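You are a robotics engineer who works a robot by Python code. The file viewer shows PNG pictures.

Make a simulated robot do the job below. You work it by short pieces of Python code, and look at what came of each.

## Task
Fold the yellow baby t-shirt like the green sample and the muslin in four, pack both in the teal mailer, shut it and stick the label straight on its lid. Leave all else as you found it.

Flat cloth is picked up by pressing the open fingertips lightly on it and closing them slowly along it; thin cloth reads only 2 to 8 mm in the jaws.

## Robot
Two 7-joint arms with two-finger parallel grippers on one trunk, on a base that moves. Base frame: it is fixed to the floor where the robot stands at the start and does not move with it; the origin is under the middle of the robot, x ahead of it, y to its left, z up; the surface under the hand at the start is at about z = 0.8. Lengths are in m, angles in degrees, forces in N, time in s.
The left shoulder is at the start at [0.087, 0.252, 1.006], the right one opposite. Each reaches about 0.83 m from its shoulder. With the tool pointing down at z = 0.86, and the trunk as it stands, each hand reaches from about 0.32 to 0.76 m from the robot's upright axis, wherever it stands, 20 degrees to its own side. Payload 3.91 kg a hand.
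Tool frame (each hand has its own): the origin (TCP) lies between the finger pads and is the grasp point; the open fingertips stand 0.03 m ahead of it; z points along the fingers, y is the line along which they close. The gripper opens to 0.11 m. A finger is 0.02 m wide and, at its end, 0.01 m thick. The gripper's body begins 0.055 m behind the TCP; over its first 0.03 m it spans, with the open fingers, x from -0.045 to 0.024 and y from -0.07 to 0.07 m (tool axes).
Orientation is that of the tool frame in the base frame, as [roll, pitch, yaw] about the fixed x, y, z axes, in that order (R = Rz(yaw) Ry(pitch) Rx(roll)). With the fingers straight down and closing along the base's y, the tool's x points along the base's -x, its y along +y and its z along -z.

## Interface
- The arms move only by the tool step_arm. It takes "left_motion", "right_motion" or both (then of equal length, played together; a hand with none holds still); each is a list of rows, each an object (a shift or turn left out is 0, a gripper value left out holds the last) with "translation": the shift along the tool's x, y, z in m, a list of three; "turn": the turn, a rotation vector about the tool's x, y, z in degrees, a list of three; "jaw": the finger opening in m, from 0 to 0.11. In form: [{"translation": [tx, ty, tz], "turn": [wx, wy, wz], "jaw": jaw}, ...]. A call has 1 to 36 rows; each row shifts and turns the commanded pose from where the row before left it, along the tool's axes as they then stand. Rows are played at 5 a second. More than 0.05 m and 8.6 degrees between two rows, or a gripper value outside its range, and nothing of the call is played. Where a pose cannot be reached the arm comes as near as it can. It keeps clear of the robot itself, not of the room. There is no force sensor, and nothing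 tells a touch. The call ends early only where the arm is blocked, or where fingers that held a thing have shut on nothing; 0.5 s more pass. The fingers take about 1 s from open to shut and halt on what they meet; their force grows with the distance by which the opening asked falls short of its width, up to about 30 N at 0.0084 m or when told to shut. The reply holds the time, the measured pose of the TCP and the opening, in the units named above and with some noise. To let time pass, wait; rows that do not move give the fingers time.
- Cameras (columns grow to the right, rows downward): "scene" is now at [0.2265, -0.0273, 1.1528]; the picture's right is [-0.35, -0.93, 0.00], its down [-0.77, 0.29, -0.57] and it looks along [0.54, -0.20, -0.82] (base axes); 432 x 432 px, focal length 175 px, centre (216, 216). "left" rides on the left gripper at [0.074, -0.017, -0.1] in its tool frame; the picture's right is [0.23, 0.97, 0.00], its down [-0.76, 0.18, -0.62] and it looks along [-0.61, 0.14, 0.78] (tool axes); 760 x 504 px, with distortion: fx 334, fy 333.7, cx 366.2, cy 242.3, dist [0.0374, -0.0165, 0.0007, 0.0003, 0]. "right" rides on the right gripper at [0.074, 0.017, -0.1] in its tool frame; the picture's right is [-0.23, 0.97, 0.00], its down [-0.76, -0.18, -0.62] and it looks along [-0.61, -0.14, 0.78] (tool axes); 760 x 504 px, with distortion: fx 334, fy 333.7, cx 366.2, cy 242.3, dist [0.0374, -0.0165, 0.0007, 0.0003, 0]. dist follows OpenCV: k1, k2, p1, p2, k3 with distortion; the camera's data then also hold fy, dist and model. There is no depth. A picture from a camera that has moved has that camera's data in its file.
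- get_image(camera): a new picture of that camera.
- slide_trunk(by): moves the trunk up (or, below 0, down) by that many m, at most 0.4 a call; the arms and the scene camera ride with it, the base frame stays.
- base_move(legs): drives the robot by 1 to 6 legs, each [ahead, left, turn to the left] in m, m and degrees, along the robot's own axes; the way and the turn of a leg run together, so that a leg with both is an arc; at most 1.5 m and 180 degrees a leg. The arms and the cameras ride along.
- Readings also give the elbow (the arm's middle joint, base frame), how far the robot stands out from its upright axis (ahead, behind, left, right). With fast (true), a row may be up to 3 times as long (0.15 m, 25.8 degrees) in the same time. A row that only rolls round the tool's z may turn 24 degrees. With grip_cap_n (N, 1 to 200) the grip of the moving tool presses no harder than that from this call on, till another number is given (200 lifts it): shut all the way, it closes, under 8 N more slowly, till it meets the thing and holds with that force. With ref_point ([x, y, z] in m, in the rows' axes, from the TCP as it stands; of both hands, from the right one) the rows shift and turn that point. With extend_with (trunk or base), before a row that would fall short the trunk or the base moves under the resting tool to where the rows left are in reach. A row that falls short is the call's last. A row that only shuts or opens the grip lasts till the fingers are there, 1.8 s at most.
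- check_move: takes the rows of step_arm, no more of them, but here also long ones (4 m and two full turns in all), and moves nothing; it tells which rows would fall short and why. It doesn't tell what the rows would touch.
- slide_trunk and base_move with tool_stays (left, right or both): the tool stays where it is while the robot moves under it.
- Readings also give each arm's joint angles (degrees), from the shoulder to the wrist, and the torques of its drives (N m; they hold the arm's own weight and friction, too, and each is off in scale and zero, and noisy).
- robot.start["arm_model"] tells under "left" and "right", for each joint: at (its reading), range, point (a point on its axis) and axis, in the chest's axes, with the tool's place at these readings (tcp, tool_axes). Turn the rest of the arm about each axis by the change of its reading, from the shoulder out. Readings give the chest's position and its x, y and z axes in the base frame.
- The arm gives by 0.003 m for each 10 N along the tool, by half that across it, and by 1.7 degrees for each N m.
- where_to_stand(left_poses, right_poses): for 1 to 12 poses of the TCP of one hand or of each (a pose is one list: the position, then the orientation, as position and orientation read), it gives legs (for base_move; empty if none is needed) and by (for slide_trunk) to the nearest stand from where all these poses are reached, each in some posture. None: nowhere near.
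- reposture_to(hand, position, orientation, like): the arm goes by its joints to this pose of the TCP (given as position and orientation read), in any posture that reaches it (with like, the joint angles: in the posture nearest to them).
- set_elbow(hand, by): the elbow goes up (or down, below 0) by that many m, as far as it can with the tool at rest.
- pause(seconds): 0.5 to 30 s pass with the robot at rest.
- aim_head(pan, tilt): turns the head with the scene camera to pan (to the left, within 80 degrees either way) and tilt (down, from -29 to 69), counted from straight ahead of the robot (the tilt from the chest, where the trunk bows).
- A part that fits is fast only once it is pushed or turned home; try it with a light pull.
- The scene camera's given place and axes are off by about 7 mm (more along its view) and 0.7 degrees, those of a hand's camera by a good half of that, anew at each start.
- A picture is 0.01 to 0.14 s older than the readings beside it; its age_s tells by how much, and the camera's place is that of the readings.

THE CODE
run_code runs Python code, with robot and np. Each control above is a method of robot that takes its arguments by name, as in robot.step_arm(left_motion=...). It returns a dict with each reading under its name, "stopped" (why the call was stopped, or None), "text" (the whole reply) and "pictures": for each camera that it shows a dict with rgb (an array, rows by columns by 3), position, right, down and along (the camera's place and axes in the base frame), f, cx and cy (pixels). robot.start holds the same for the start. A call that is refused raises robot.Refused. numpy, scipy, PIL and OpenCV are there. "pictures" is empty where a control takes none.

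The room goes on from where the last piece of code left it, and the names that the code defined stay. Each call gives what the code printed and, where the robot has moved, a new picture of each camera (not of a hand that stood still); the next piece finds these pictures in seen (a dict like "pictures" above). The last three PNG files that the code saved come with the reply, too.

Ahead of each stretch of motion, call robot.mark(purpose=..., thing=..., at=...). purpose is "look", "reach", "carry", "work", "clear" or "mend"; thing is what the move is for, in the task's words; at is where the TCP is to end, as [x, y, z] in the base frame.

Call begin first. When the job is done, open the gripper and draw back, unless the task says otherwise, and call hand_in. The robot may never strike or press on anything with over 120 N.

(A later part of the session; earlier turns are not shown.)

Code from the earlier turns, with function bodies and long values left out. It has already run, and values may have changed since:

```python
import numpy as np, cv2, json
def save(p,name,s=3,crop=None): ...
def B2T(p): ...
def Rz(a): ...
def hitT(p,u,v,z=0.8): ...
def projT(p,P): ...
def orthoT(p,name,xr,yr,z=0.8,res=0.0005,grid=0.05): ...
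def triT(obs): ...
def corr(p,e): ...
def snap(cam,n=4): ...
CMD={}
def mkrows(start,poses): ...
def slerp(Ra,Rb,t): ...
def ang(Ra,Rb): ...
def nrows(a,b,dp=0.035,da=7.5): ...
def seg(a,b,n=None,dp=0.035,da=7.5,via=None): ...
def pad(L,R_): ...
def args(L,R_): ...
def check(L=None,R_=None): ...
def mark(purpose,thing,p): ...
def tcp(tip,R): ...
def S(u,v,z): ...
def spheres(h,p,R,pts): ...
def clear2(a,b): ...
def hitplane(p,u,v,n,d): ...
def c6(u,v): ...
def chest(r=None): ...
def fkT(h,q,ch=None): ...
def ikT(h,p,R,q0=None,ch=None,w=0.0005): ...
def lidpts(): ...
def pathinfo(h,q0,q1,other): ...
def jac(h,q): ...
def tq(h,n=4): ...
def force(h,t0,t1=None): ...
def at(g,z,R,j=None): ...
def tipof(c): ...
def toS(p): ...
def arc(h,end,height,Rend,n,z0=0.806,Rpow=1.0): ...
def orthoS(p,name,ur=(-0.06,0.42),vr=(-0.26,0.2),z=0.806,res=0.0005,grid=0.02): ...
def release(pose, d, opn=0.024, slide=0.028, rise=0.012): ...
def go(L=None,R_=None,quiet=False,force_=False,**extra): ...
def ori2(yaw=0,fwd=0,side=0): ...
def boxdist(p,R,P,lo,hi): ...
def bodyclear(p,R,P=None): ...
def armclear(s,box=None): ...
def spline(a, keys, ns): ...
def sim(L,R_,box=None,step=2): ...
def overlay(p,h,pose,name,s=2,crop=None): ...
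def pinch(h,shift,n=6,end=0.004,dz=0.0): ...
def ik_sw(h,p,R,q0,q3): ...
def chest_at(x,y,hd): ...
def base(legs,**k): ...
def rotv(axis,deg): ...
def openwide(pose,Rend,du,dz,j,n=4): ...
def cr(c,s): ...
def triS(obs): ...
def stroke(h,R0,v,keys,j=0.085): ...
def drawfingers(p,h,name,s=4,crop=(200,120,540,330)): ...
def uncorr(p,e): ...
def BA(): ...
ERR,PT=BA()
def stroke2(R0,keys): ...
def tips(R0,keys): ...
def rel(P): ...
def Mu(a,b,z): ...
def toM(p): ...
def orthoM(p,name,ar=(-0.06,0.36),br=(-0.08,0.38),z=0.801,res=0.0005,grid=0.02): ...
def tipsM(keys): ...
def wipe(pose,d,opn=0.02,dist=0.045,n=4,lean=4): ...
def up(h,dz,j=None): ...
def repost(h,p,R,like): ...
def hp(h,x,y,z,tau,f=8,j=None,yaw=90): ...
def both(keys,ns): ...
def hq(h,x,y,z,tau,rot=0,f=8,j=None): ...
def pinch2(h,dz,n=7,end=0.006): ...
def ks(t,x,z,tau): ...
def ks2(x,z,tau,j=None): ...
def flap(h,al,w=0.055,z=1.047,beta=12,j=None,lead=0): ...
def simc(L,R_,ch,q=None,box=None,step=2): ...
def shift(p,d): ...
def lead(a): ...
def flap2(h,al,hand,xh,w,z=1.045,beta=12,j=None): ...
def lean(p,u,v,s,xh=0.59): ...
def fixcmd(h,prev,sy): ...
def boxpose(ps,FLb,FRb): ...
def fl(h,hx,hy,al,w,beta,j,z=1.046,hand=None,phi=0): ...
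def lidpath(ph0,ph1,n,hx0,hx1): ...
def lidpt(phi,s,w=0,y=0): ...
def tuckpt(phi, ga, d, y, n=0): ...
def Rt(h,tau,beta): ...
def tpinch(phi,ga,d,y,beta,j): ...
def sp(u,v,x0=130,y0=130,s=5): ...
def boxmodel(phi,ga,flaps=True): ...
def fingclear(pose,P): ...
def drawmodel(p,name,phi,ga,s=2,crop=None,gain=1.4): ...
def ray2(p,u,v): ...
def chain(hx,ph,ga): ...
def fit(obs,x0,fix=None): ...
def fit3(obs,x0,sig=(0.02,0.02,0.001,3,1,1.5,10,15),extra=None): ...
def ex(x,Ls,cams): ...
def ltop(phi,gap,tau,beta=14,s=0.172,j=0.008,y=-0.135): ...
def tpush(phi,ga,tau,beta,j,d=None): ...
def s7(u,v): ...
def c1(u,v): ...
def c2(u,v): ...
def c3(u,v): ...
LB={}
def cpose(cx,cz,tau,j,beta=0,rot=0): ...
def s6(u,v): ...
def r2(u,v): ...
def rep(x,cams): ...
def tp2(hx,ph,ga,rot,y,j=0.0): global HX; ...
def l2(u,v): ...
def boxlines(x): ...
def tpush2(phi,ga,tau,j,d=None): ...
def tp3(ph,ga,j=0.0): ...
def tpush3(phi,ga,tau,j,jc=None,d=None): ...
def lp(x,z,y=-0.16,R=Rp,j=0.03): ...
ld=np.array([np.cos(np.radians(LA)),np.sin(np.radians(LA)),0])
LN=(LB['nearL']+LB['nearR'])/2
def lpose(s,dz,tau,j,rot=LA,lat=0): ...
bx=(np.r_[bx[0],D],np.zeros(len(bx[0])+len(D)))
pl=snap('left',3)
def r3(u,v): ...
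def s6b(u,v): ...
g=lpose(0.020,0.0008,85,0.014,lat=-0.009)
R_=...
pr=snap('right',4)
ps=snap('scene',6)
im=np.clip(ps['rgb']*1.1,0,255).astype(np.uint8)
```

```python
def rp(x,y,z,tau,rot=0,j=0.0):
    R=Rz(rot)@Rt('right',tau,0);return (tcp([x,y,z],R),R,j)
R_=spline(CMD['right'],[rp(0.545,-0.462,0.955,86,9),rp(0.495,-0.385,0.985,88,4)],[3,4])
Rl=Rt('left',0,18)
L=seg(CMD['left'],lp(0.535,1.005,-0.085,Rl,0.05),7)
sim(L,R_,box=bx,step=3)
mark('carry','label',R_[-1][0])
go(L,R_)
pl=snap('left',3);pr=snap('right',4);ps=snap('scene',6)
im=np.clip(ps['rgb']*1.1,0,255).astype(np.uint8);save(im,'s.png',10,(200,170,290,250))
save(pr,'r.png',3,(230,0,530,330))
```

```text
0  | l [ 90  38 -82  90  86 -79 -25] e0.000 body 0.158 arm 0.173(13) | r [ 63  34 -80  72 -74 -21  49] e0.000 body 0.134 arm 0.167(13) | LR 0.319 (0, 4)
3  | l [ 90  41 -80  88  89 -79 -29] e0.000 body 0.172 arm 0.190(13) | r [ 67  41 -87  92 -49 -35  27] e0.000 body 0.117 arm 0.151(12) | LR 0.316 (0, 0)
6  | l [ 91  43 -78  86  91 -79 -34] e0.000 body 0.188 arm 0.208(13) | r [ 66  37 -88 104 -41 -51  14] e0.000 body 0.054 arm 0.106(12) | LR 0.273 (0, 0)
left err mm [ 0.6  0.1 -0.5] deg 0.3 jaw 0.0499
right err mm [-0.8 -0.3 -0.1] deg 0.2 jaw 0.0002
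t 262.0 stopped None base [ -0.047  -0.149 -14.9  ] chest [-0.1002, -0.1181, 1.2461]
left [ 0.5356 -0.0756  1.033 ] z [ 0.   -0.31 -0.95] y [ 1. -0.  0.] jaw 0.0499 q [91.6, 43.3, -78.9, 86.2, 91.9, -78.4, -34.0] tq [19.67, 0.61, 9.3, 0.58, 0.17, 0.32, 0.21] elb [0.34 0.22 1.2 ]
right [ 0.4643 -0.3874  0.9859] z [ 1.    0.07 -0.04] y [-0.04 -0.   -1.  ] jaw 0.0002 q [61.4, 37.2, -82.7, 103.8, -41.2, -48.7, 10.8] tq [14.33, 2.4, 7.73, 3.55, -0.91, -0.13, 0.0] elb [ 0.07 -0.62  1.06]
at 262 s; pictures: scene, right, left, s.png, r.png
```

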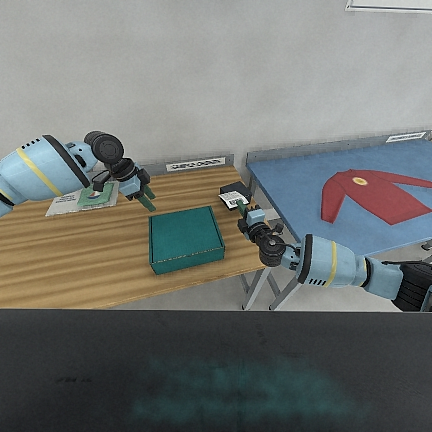

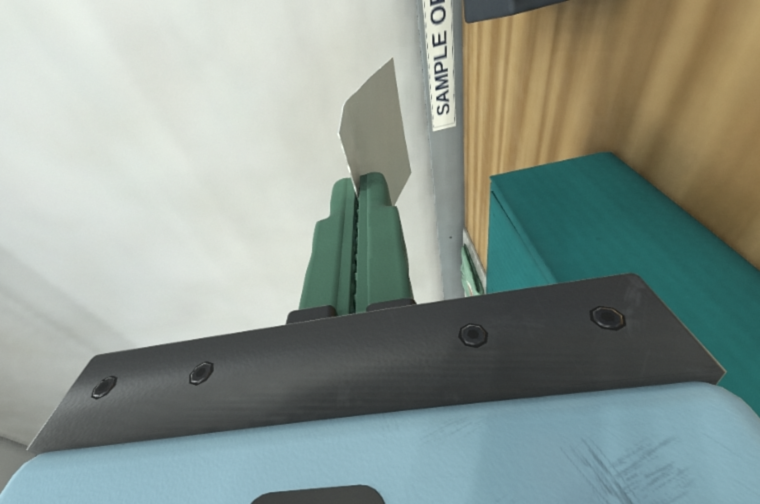

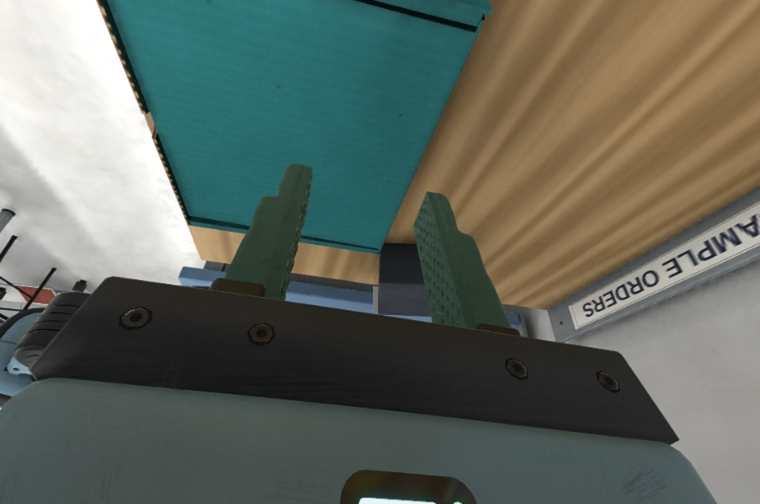

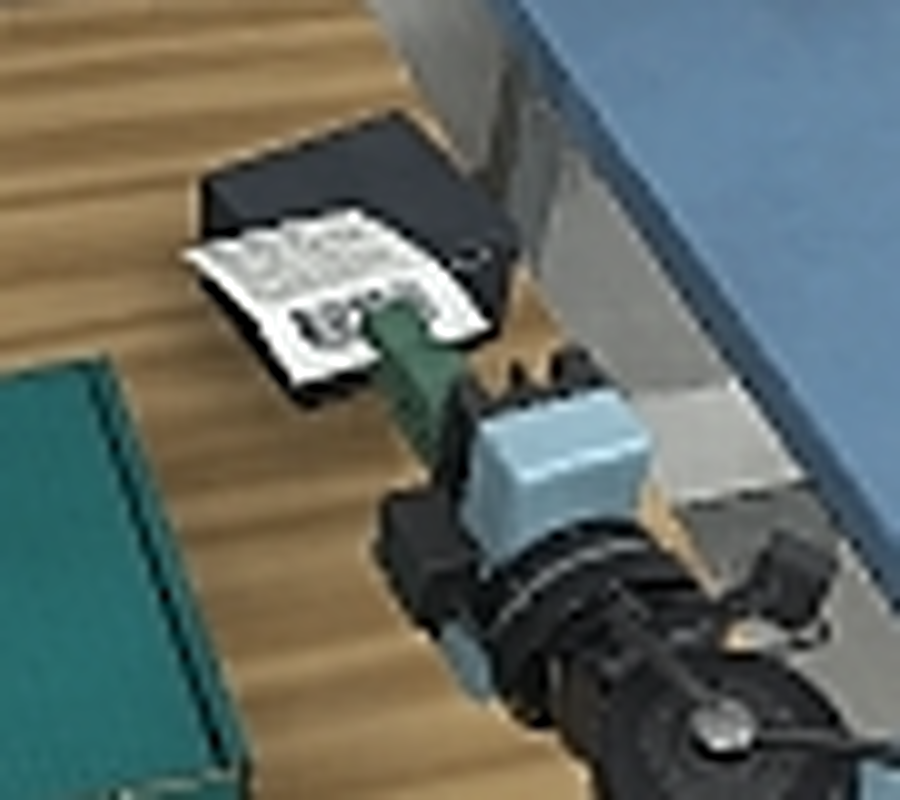

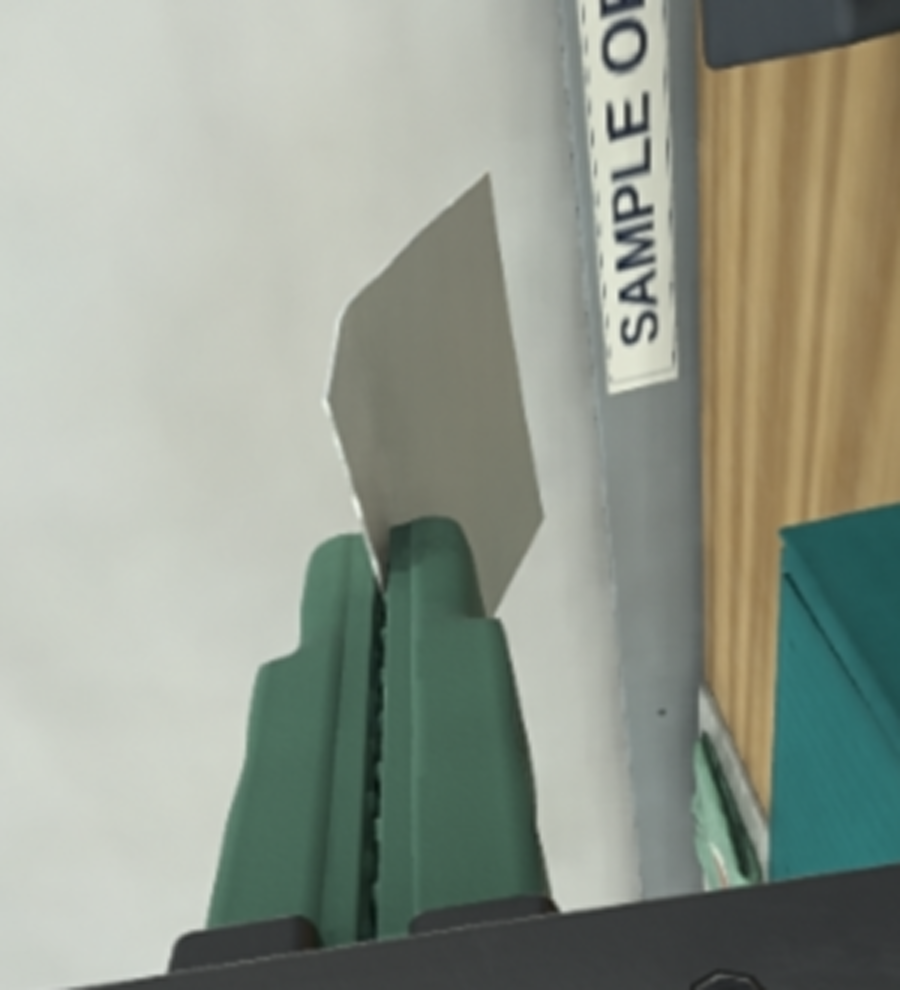

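```python
pr=robot.get_image(camera='right')['pictures']['right']
pl=robot.get_image(camera='left')['pictures']['left']
ps=robot.get_image(camera='scene')['pictures']['scene']
from PIL import Image
Image.fromarray(pr['rgb']).resize((1520,1008),Image.LANCZOS).save('r.png')
Image.fromarray(pl['rgb']).resize((1520,1008),Image.LANCZOS).save('l.png')
Image.fromarray(ps['rgb']).resize((1296,1296),Image.LANCZOS).save('s.png')
```

```text
at 262 s; pictures: r.png, l.png, s.png
```

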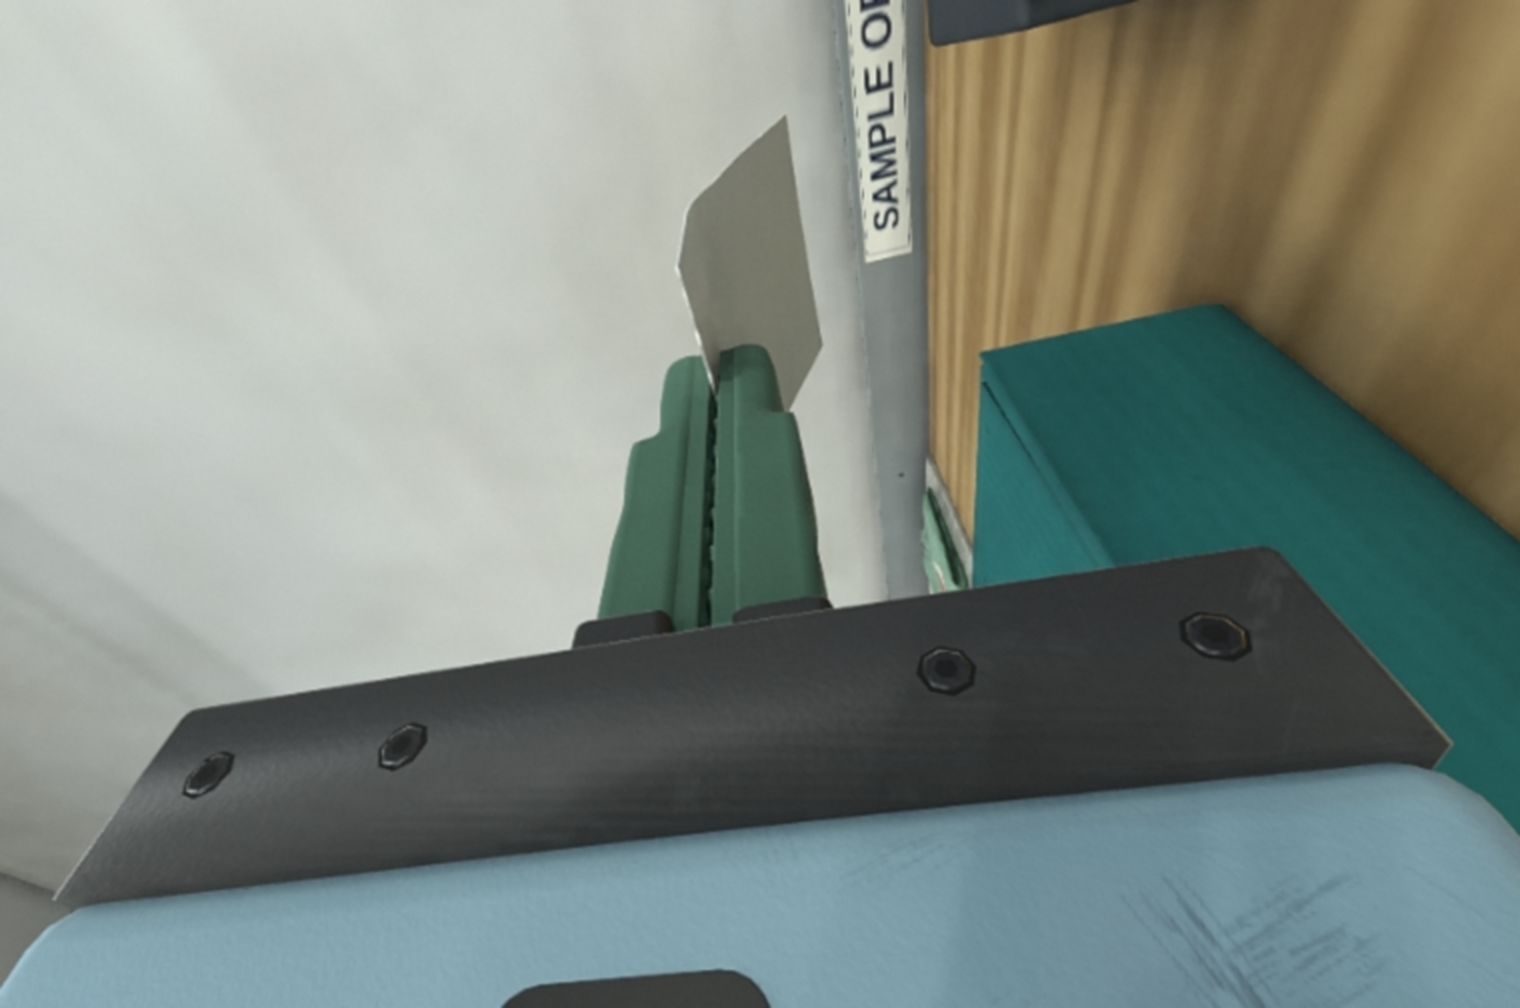

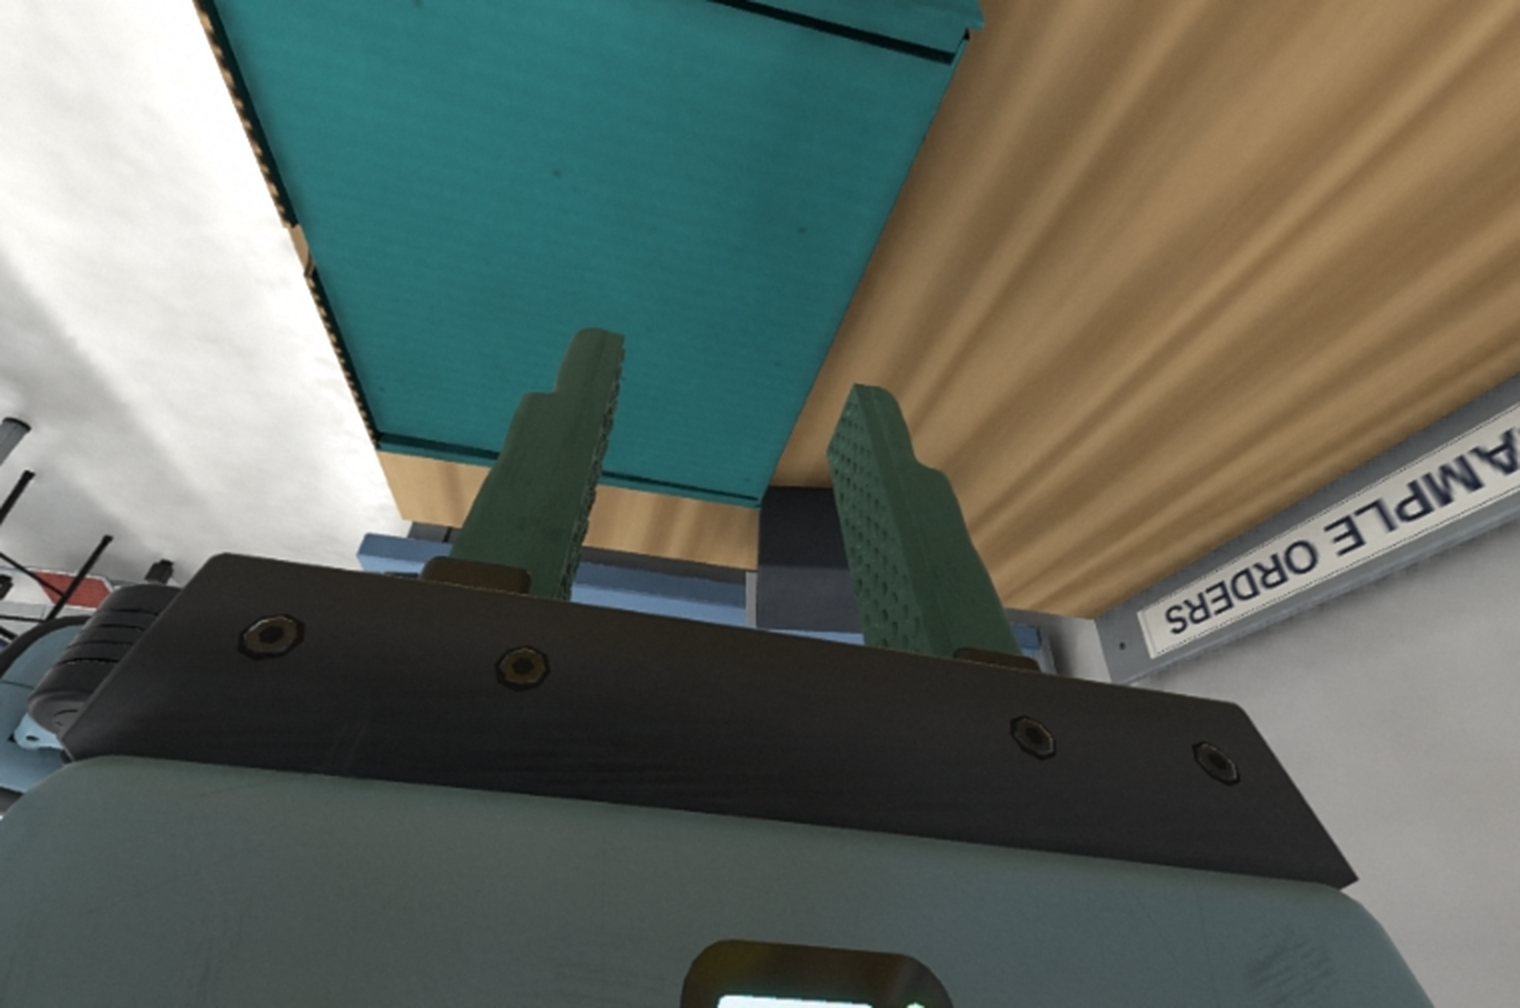

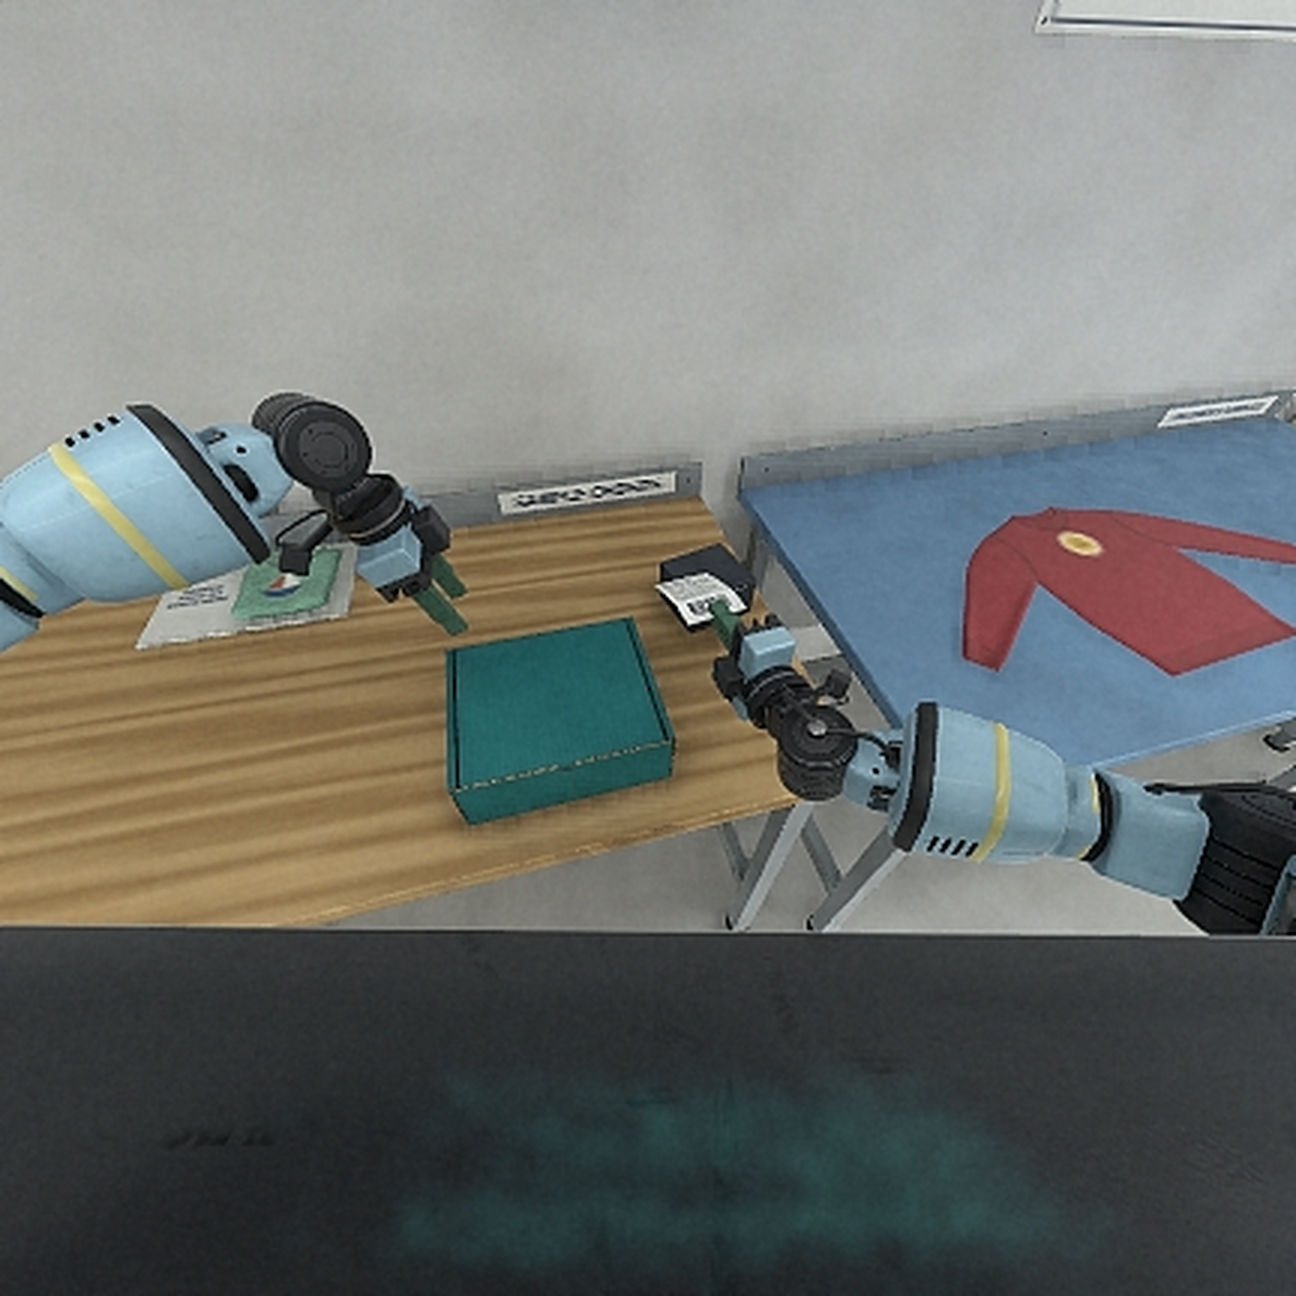

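```python
ps=snap('scene',8);pr=snap('right',4);pl=snap('left',4)
save(ps,'s.png',16,(205,175,265,225))
save(pr,'r.png',6,(320,40,440,230))
print(CMD['right'][0],tipof(CMD['right']),CMD['right'][1].round(3))
for nm,(a,b) in dict(nearR=((339,133),(249,203.3)),farR=((393,57),(236,190.8)),farL=((411,173),(218,195.3))).items():
    print(nm,triT([(pr,*a),(ps,*b)]))
print(ERR)
```

```text
[ 0.46509131 -0.38709142  0.98604698] [ 0.495 -0.385  0.985] [[ 0.07  -0.035  0.997]
 [-0.998 -0.002  0.07 ]
 [-0.    -0.999 -0.035]]
nearR (array([ 0.4789, -0.4186,  0.9824]), array([0.0031, 0.0031]))
farR (array([ 0.5877, -0.409 ,  0.9549]), array([0.0026, 0.0026]))
farL (array([ 0.5836, -0.3318,  0.9534]), array([0.0052, 0.0052]))
{'s': array([-0.00605731, -0.00506269,  0.01150794,  0.00151192,  0.00624511,
       -0.00588542]), 'l': array([ 0.01229387,  0.00459371, -0.00417676,  0.00061195, -0.00434254,
        0.00103221]), 'r': array([-0.00483898,  0.0025305 ,  0.0035528 ,  0.00234486, -0.00124569,
        0.00469303])}
at 262 s; pictures: s.png, r.png
```

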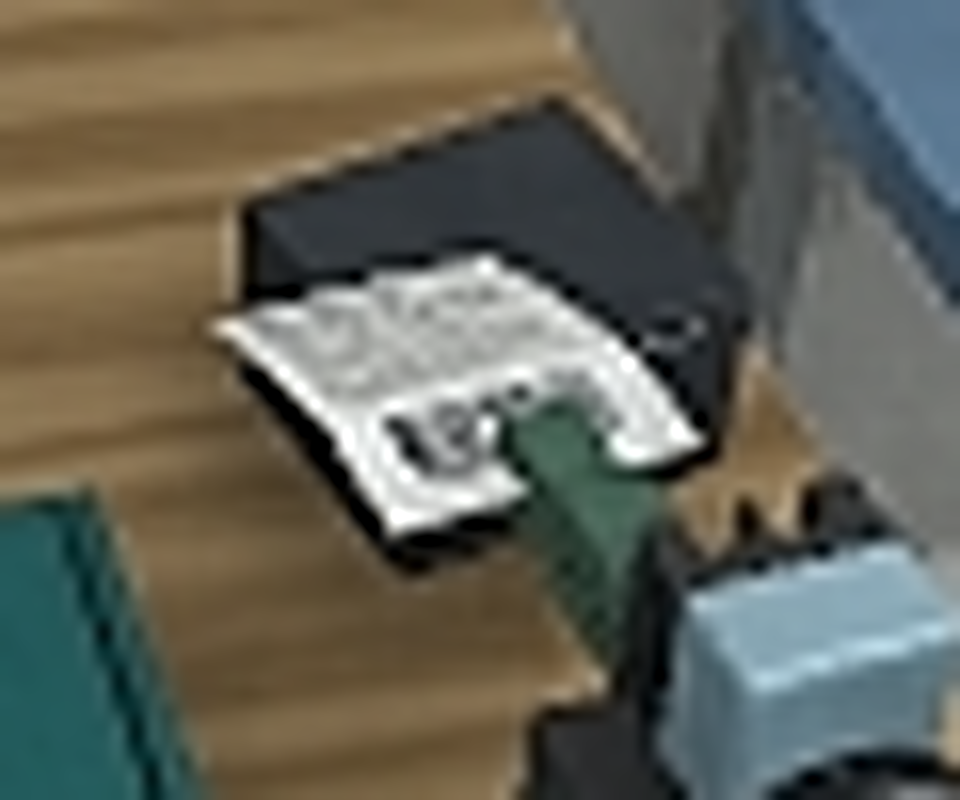

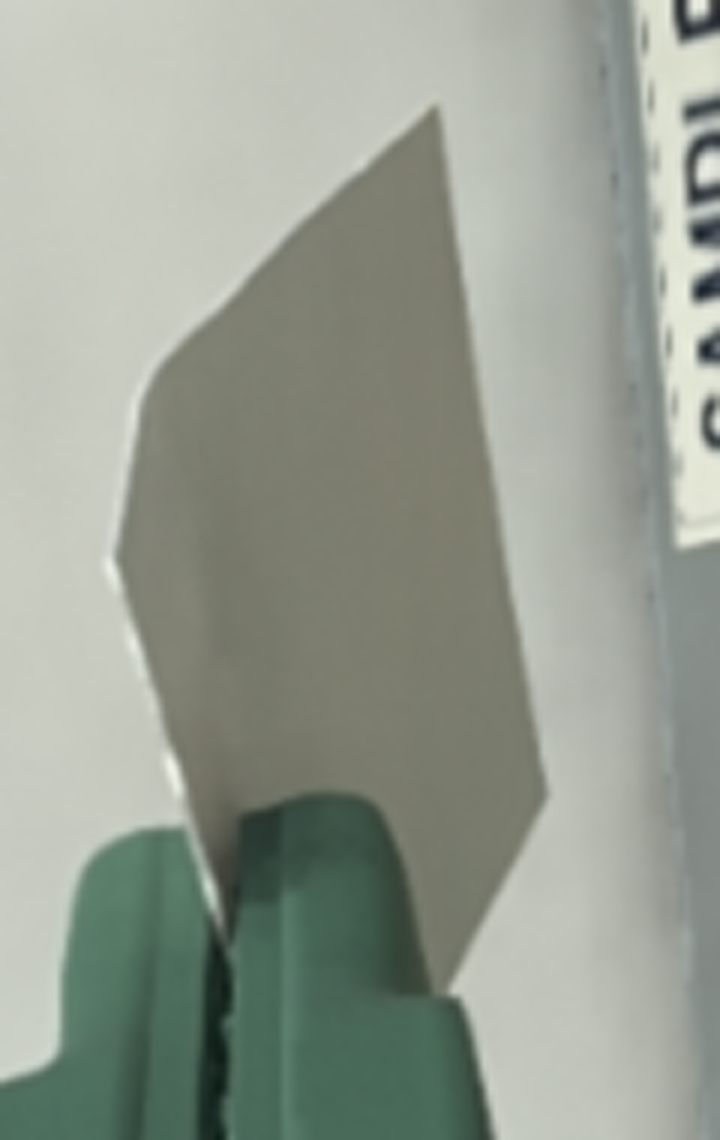

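```python
A=rp(0.452,-0.180,0.948,87,0)
Rr=seg(CMD['right'],A,10,via=rp(0.455,-0.20,0.995,87,0)[0])
sim(None,Rr,box=bx,step=2)
print(check(None,Rr))
B=rp(0.450,-0.180,0.912,80,0)
Lp=lp(0.527,0.889,-0.176,Rt('left',0,0),0.0)
L2=seg(CMD['left'],Lp,6)
sim([CMD['left']]*10+L2,Rr+seg(A,B,6),box=bx,step=3)
print(check([CMD['left']]*10+L2,Rr+seg(A,B,6)))
print(Rt('left',0,18).round(2))
print('fingclear',fingclear(B,bx[0]))
```

```text
0  | r [ 61  33 -84 105 -40 -54   7] e0.000 body 0.031 arm 0.090(12) | LR 0.24 (0, 0)
2  | r [ 59  25 -85 105 -40 -62   2] e0.000 body 0.029 arm 0.081(12) | LR 0.185 (0, 0)
4  | r [ 57  18 -86 103 -41 -67  -1] e0.000 body 0.024 arm 0.071(13) | LR 0.146 (0, 0)
6  | r [ 56  12 -87 100 -43 -70  -1] e0.000 body 0.018 arm 0.064(13) | LR 0.123 (0, 0)
8  | r [ 54   8 -88  96 -45 -72   0] e0.000 body 0.016 arm 0.059(13) | LR 0.114 (0, 0)
9  | r [ 53   7 -89  94 -46 -72   1] e0.000 body 0.017 arm 0.056(13) | LR 0.115 (0, 0)
CHECK: every row is in reach
{'stopped': None, 'text': 'every row is in reach', 'every row is in reach': '', 'pictures': {}}
0  | l [ 92  43 -79  86  92 -78 -34] e0.000 body 0.188 arm 0.208(13) | r [ 61  33 -84 105 -40 -54   7] e0.000 body 0.031 arm 0.090(12) | LR 0.24 (0, 0)
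3  | l [ 92  43 -79  86  92 -78 -34] e0.000 body 0.188 arm 0.208(13) | r [ 58  21 -85 105 -40 -65   0] e0.000 body 0.027 arm 0.080(13) | LR 0.163 (0, 0)
6  | l [ 92  43 -79  86  92 -78 -34] e0.000 body 0.188 arm 0.208(13) | r [ 55  12 -87 100 -43 -70  -1] e0.000 body 0.018 arm 0.064(13) | LR 0.122 (0, 0)
9  | l [ 92  43 -79  86  92 -78 -34] e0.000 body 0.188 arm 0.208(13) | r [ 53   7 -89  94 -46 -72   1] e0.000 body 0.017 arm 0.056(13) | LR 0.114 (0, 0)
12  | l [ 90  32 -85  79  85 -79 -29] e0.000 body 0.136 arm 0.154(13) | r [ 52   7 -88  93 -43 -71   0] e0.000 body 0.020 arm 0.052(13) | LR 0.07 (0, 0)
15  | l [ 88  18 -90  65  80 -81 -27] e0.000 body 0.083 arm 0.111(13) | r [ 52   7 -88  92 -40 -71  -1] e0.000 body 0.021 arm 0.049(13) | LR 0.041 (4, 0)
CHECK: every row is in reach
{'stopped': None, 'text': 'every row is in reach', 'every row is in reach': '', 'pictures': {}}
[[-0.    1.    0.  ]
 [ 0.95  0.   -0.31]
 [-0.31  0.   -0.95]]
fingclear 0.0105
at 262 s; pictures: scene
```

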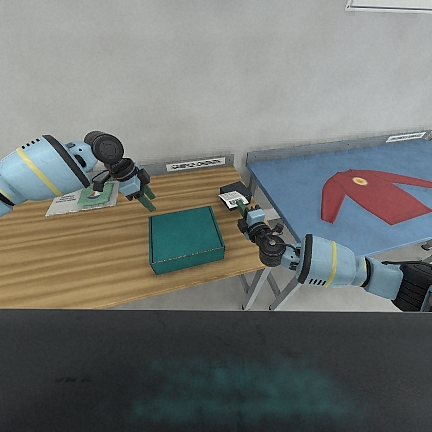

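```python
A=rp(0.449,-0.180,0.955,84,0)
Rr=seg(CMD['right'],A,10,via=rp(0.452,-0.20,0.997,86,0)[0])
sim(None,Rr,box=bx,step=3)
mark('carry','label',A[0])
r=go(None,Rr,quiet=True)
ps=snap('scene',8);pr=snap('right',4);pl=snap('left',4)
save(ps,'s.png',10,(135,190,240,290))
save(pr,'r.png',2)
save(pl,'l.png',2)
```

```text
0  | r [ 61  33 -84 105 -39 -54   7] e0.000 body 0.032 arm 0.091(12) | LR 0.24 (0, 0)
3  | r [ 59  22 -85 106 -38 -66  -1] e0.000 body 0.031 arm 0.084(13) | LR 0.164 (0, 0)
6  | r [ 56  13 -87 102 -39 -72  -3] e0.000 body 0.027 arm 0.073(13) | LR 0.123 (0, 0)
9  | r [ 54   8 -88  97 -41 -74  -3] e0.000 body 0.024 arm 0.067(13) | LR 0.114 (0, 0)
right err mm [-0.1 -0.4  0.8] deg 0.4 jaw 0.0002
at 264 s; pictures: scene, right, s.png, r.png, l.png
```

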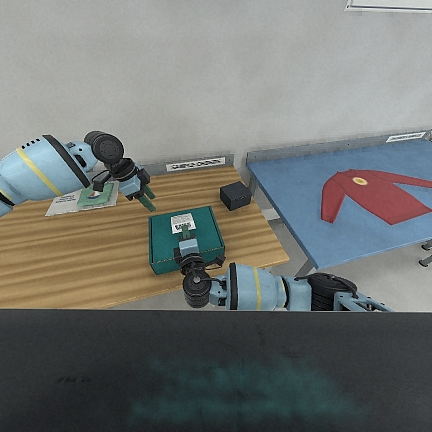

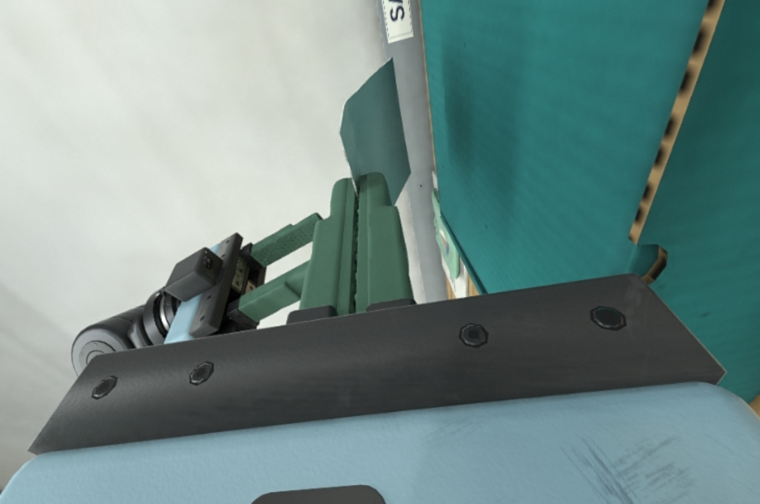

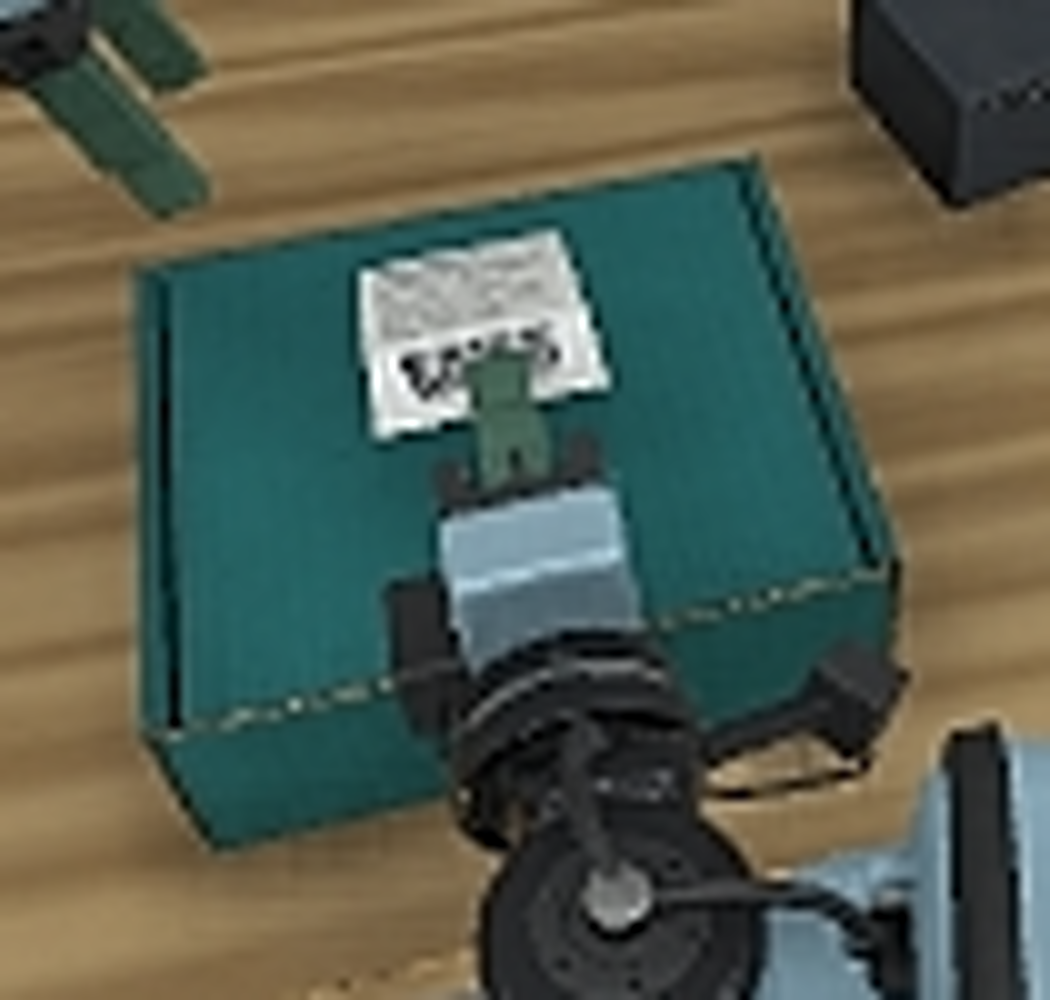

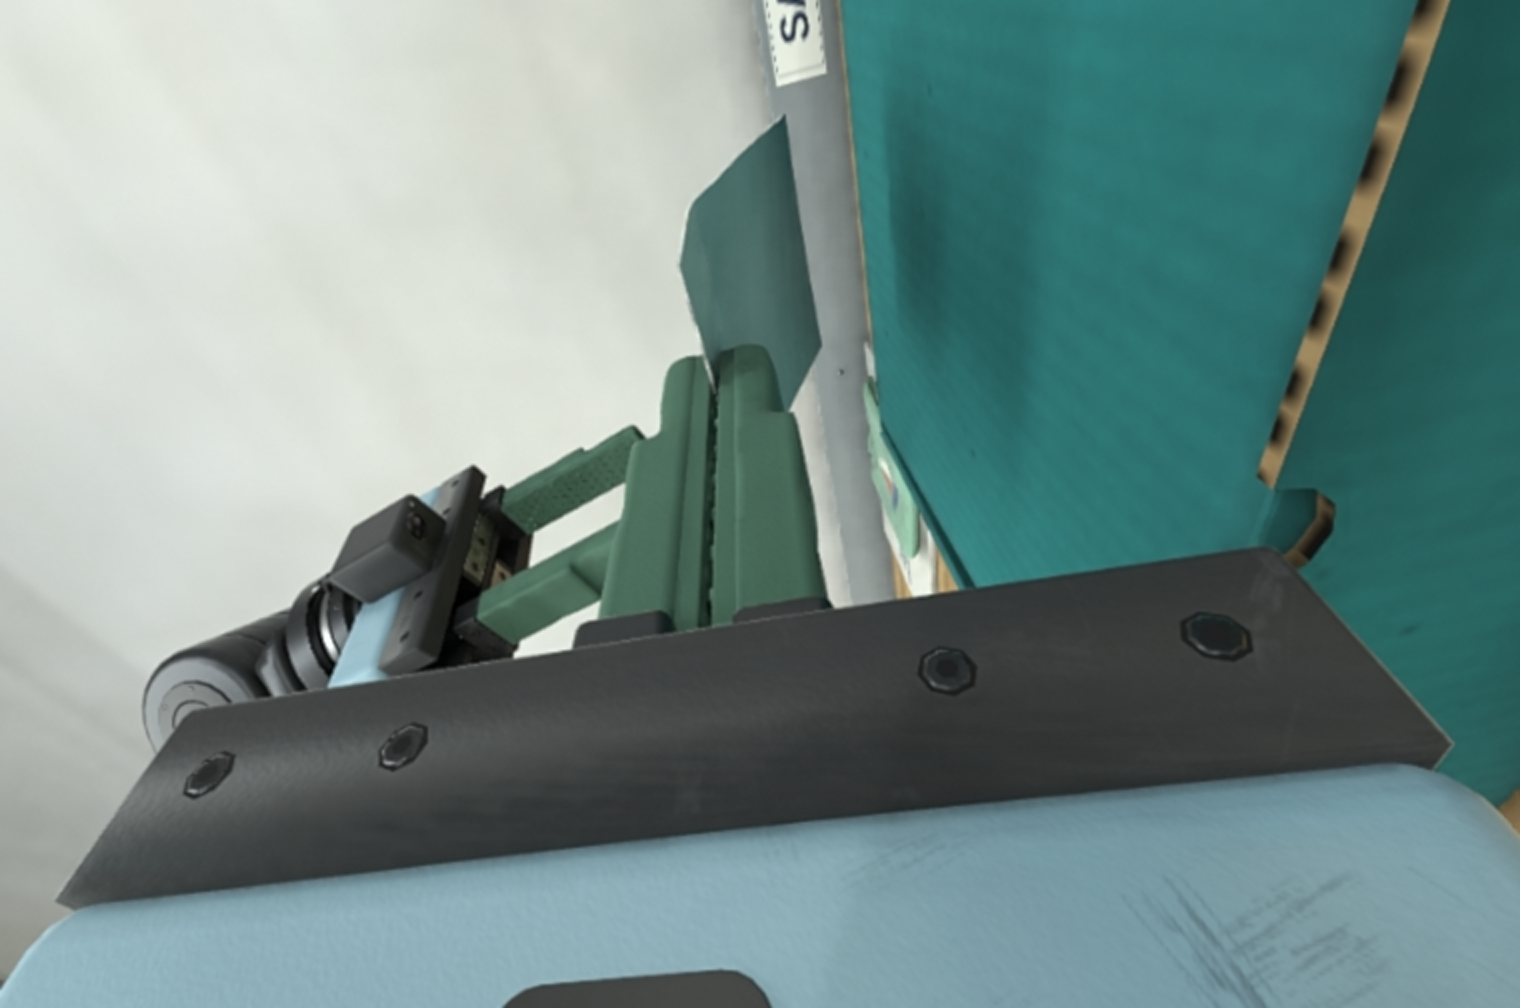

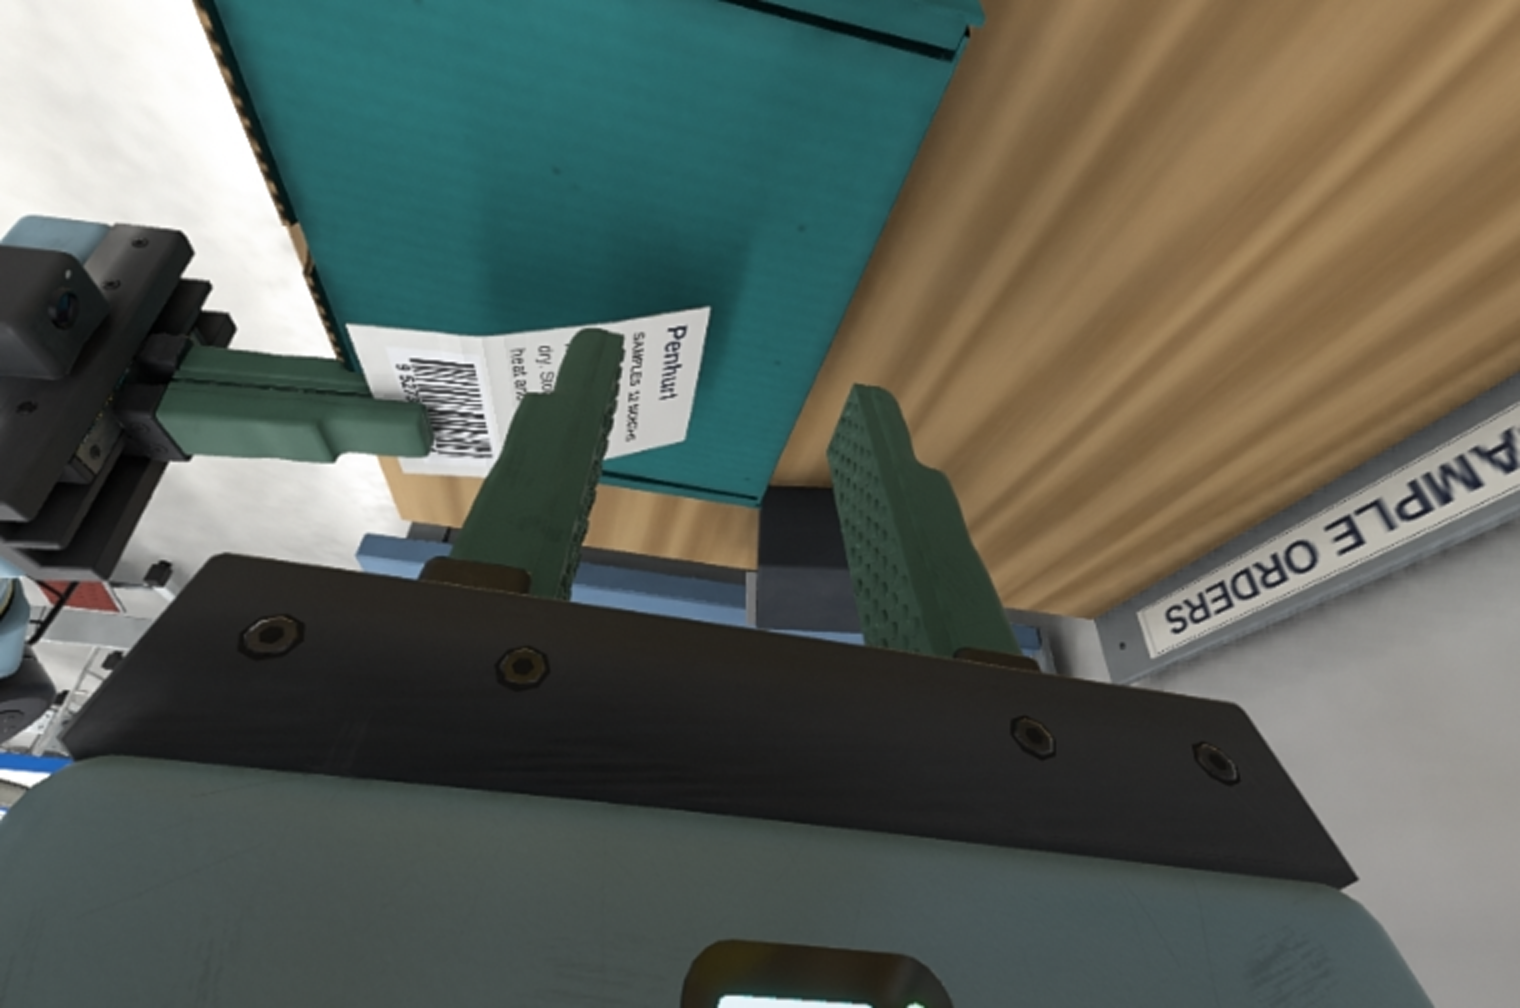

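```python
o=dict(nearL=((173,162),None,(135+37.3-.5,190+44-.5)),nearR=((201.3,236),(339.5,132.5),(135+61.2-.5,190+38.8-.5)),
 farL=((355,153.3),(410.7,172.5),(135+35.8-.5,190+27-.5)),farR=((342.3,220),(392.3,57),(135+56-.5,190+22.8-.5)))
P={}
for k,(l,r_,s) in o.items():
    obs=[(pl,*l),(ps,*s)]+([(pr,*r_)] if r_ else [])
    P[k],e=triT(obs);print(k,P[k],e, 'ls',triT(obs[:2])[0])
def angle(a,b): return np.degrees(np.arctan2(b[1]-a[1],b[0]-a[0]))
print('L',angle(P['nearL'],P['farL']),'R',angle(P['nearR'],P['farR']),'near',angle(P['nearR'],P['nearL'])-90,'far',angle(P['farR'],P['farL'])-90)
# left-cam only
n1=hitT(pl,173,162,0.957);n2=hitT(pl,201.3,236,0.957);f1=hitT(pl,355,153.3,0.918);f2=hitT(pl,342.3,220,0.918)
print(n1,n2,f1,f2,angle(n2,n1)-90,angle(f2,f1)-90)
a=hitT(pl,107,0,0.89);b=hitT(pl,190,214,0.89);c=hitT(pl,476,28,0.89);d=hitT(pl,380,247,0.89)
print(a,b,c,d,angle(b,a)-90,angle(d,c)-90)
orthoT(pl,'o1.png',(0.35,0.62),(-0.33,-0.02),z=0.89,res=0.0003)
orthoT(ps,'o2.png',(0.35,0.62),(-0.33,-0.02),z=0.89,res=0.0003)
```

```text
nearL [ 0.4264 -0.1335  0.9615] [0.0016 0.0016] ls [ 0.4264 -0.1335  0.9615]
nearR [ 0.4288 -0.2137  0.9589] [0.0032 0.0031 0.0035] ls [ 0.4278 -0.2113  0.9625]
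farL [ 0.5354 -0.1348  0.9231] [0.0031 0.0047 0.0052] ls [ 0.5321 -0.1305  0.928 ]
farR [ 0.5369 -0.2107  0.9238] [0.0021 0.0038 0.0033] ls [ 0.535  -0.2072  0.9282]
L -0.6833117615782709 R 1.5896691116531594 near 1.7140753791166219 far 1.1321802751313328
[ 0.42407771 -0.14045951  0.957     ] [ 0.42465925 -0.22289671  0.957     ] [ 0.53265111 -0.13898058  0.918     ] [ 0.5356718  -0.22015677  0.918     ] 0.40417621073122234 2.131084263516172
[ 0.37759688 -0.09122777  0.89      ] [ 0.37815616 -0.29555098  0.89      ] [ 0.58527523 -0.05521371  0.89      ] [ 0.5892881  -0.29688708  0.89      ] 0.15683379111102624 0.9512829946366566
at 264 s; pictures: o1.png, o2.png
```

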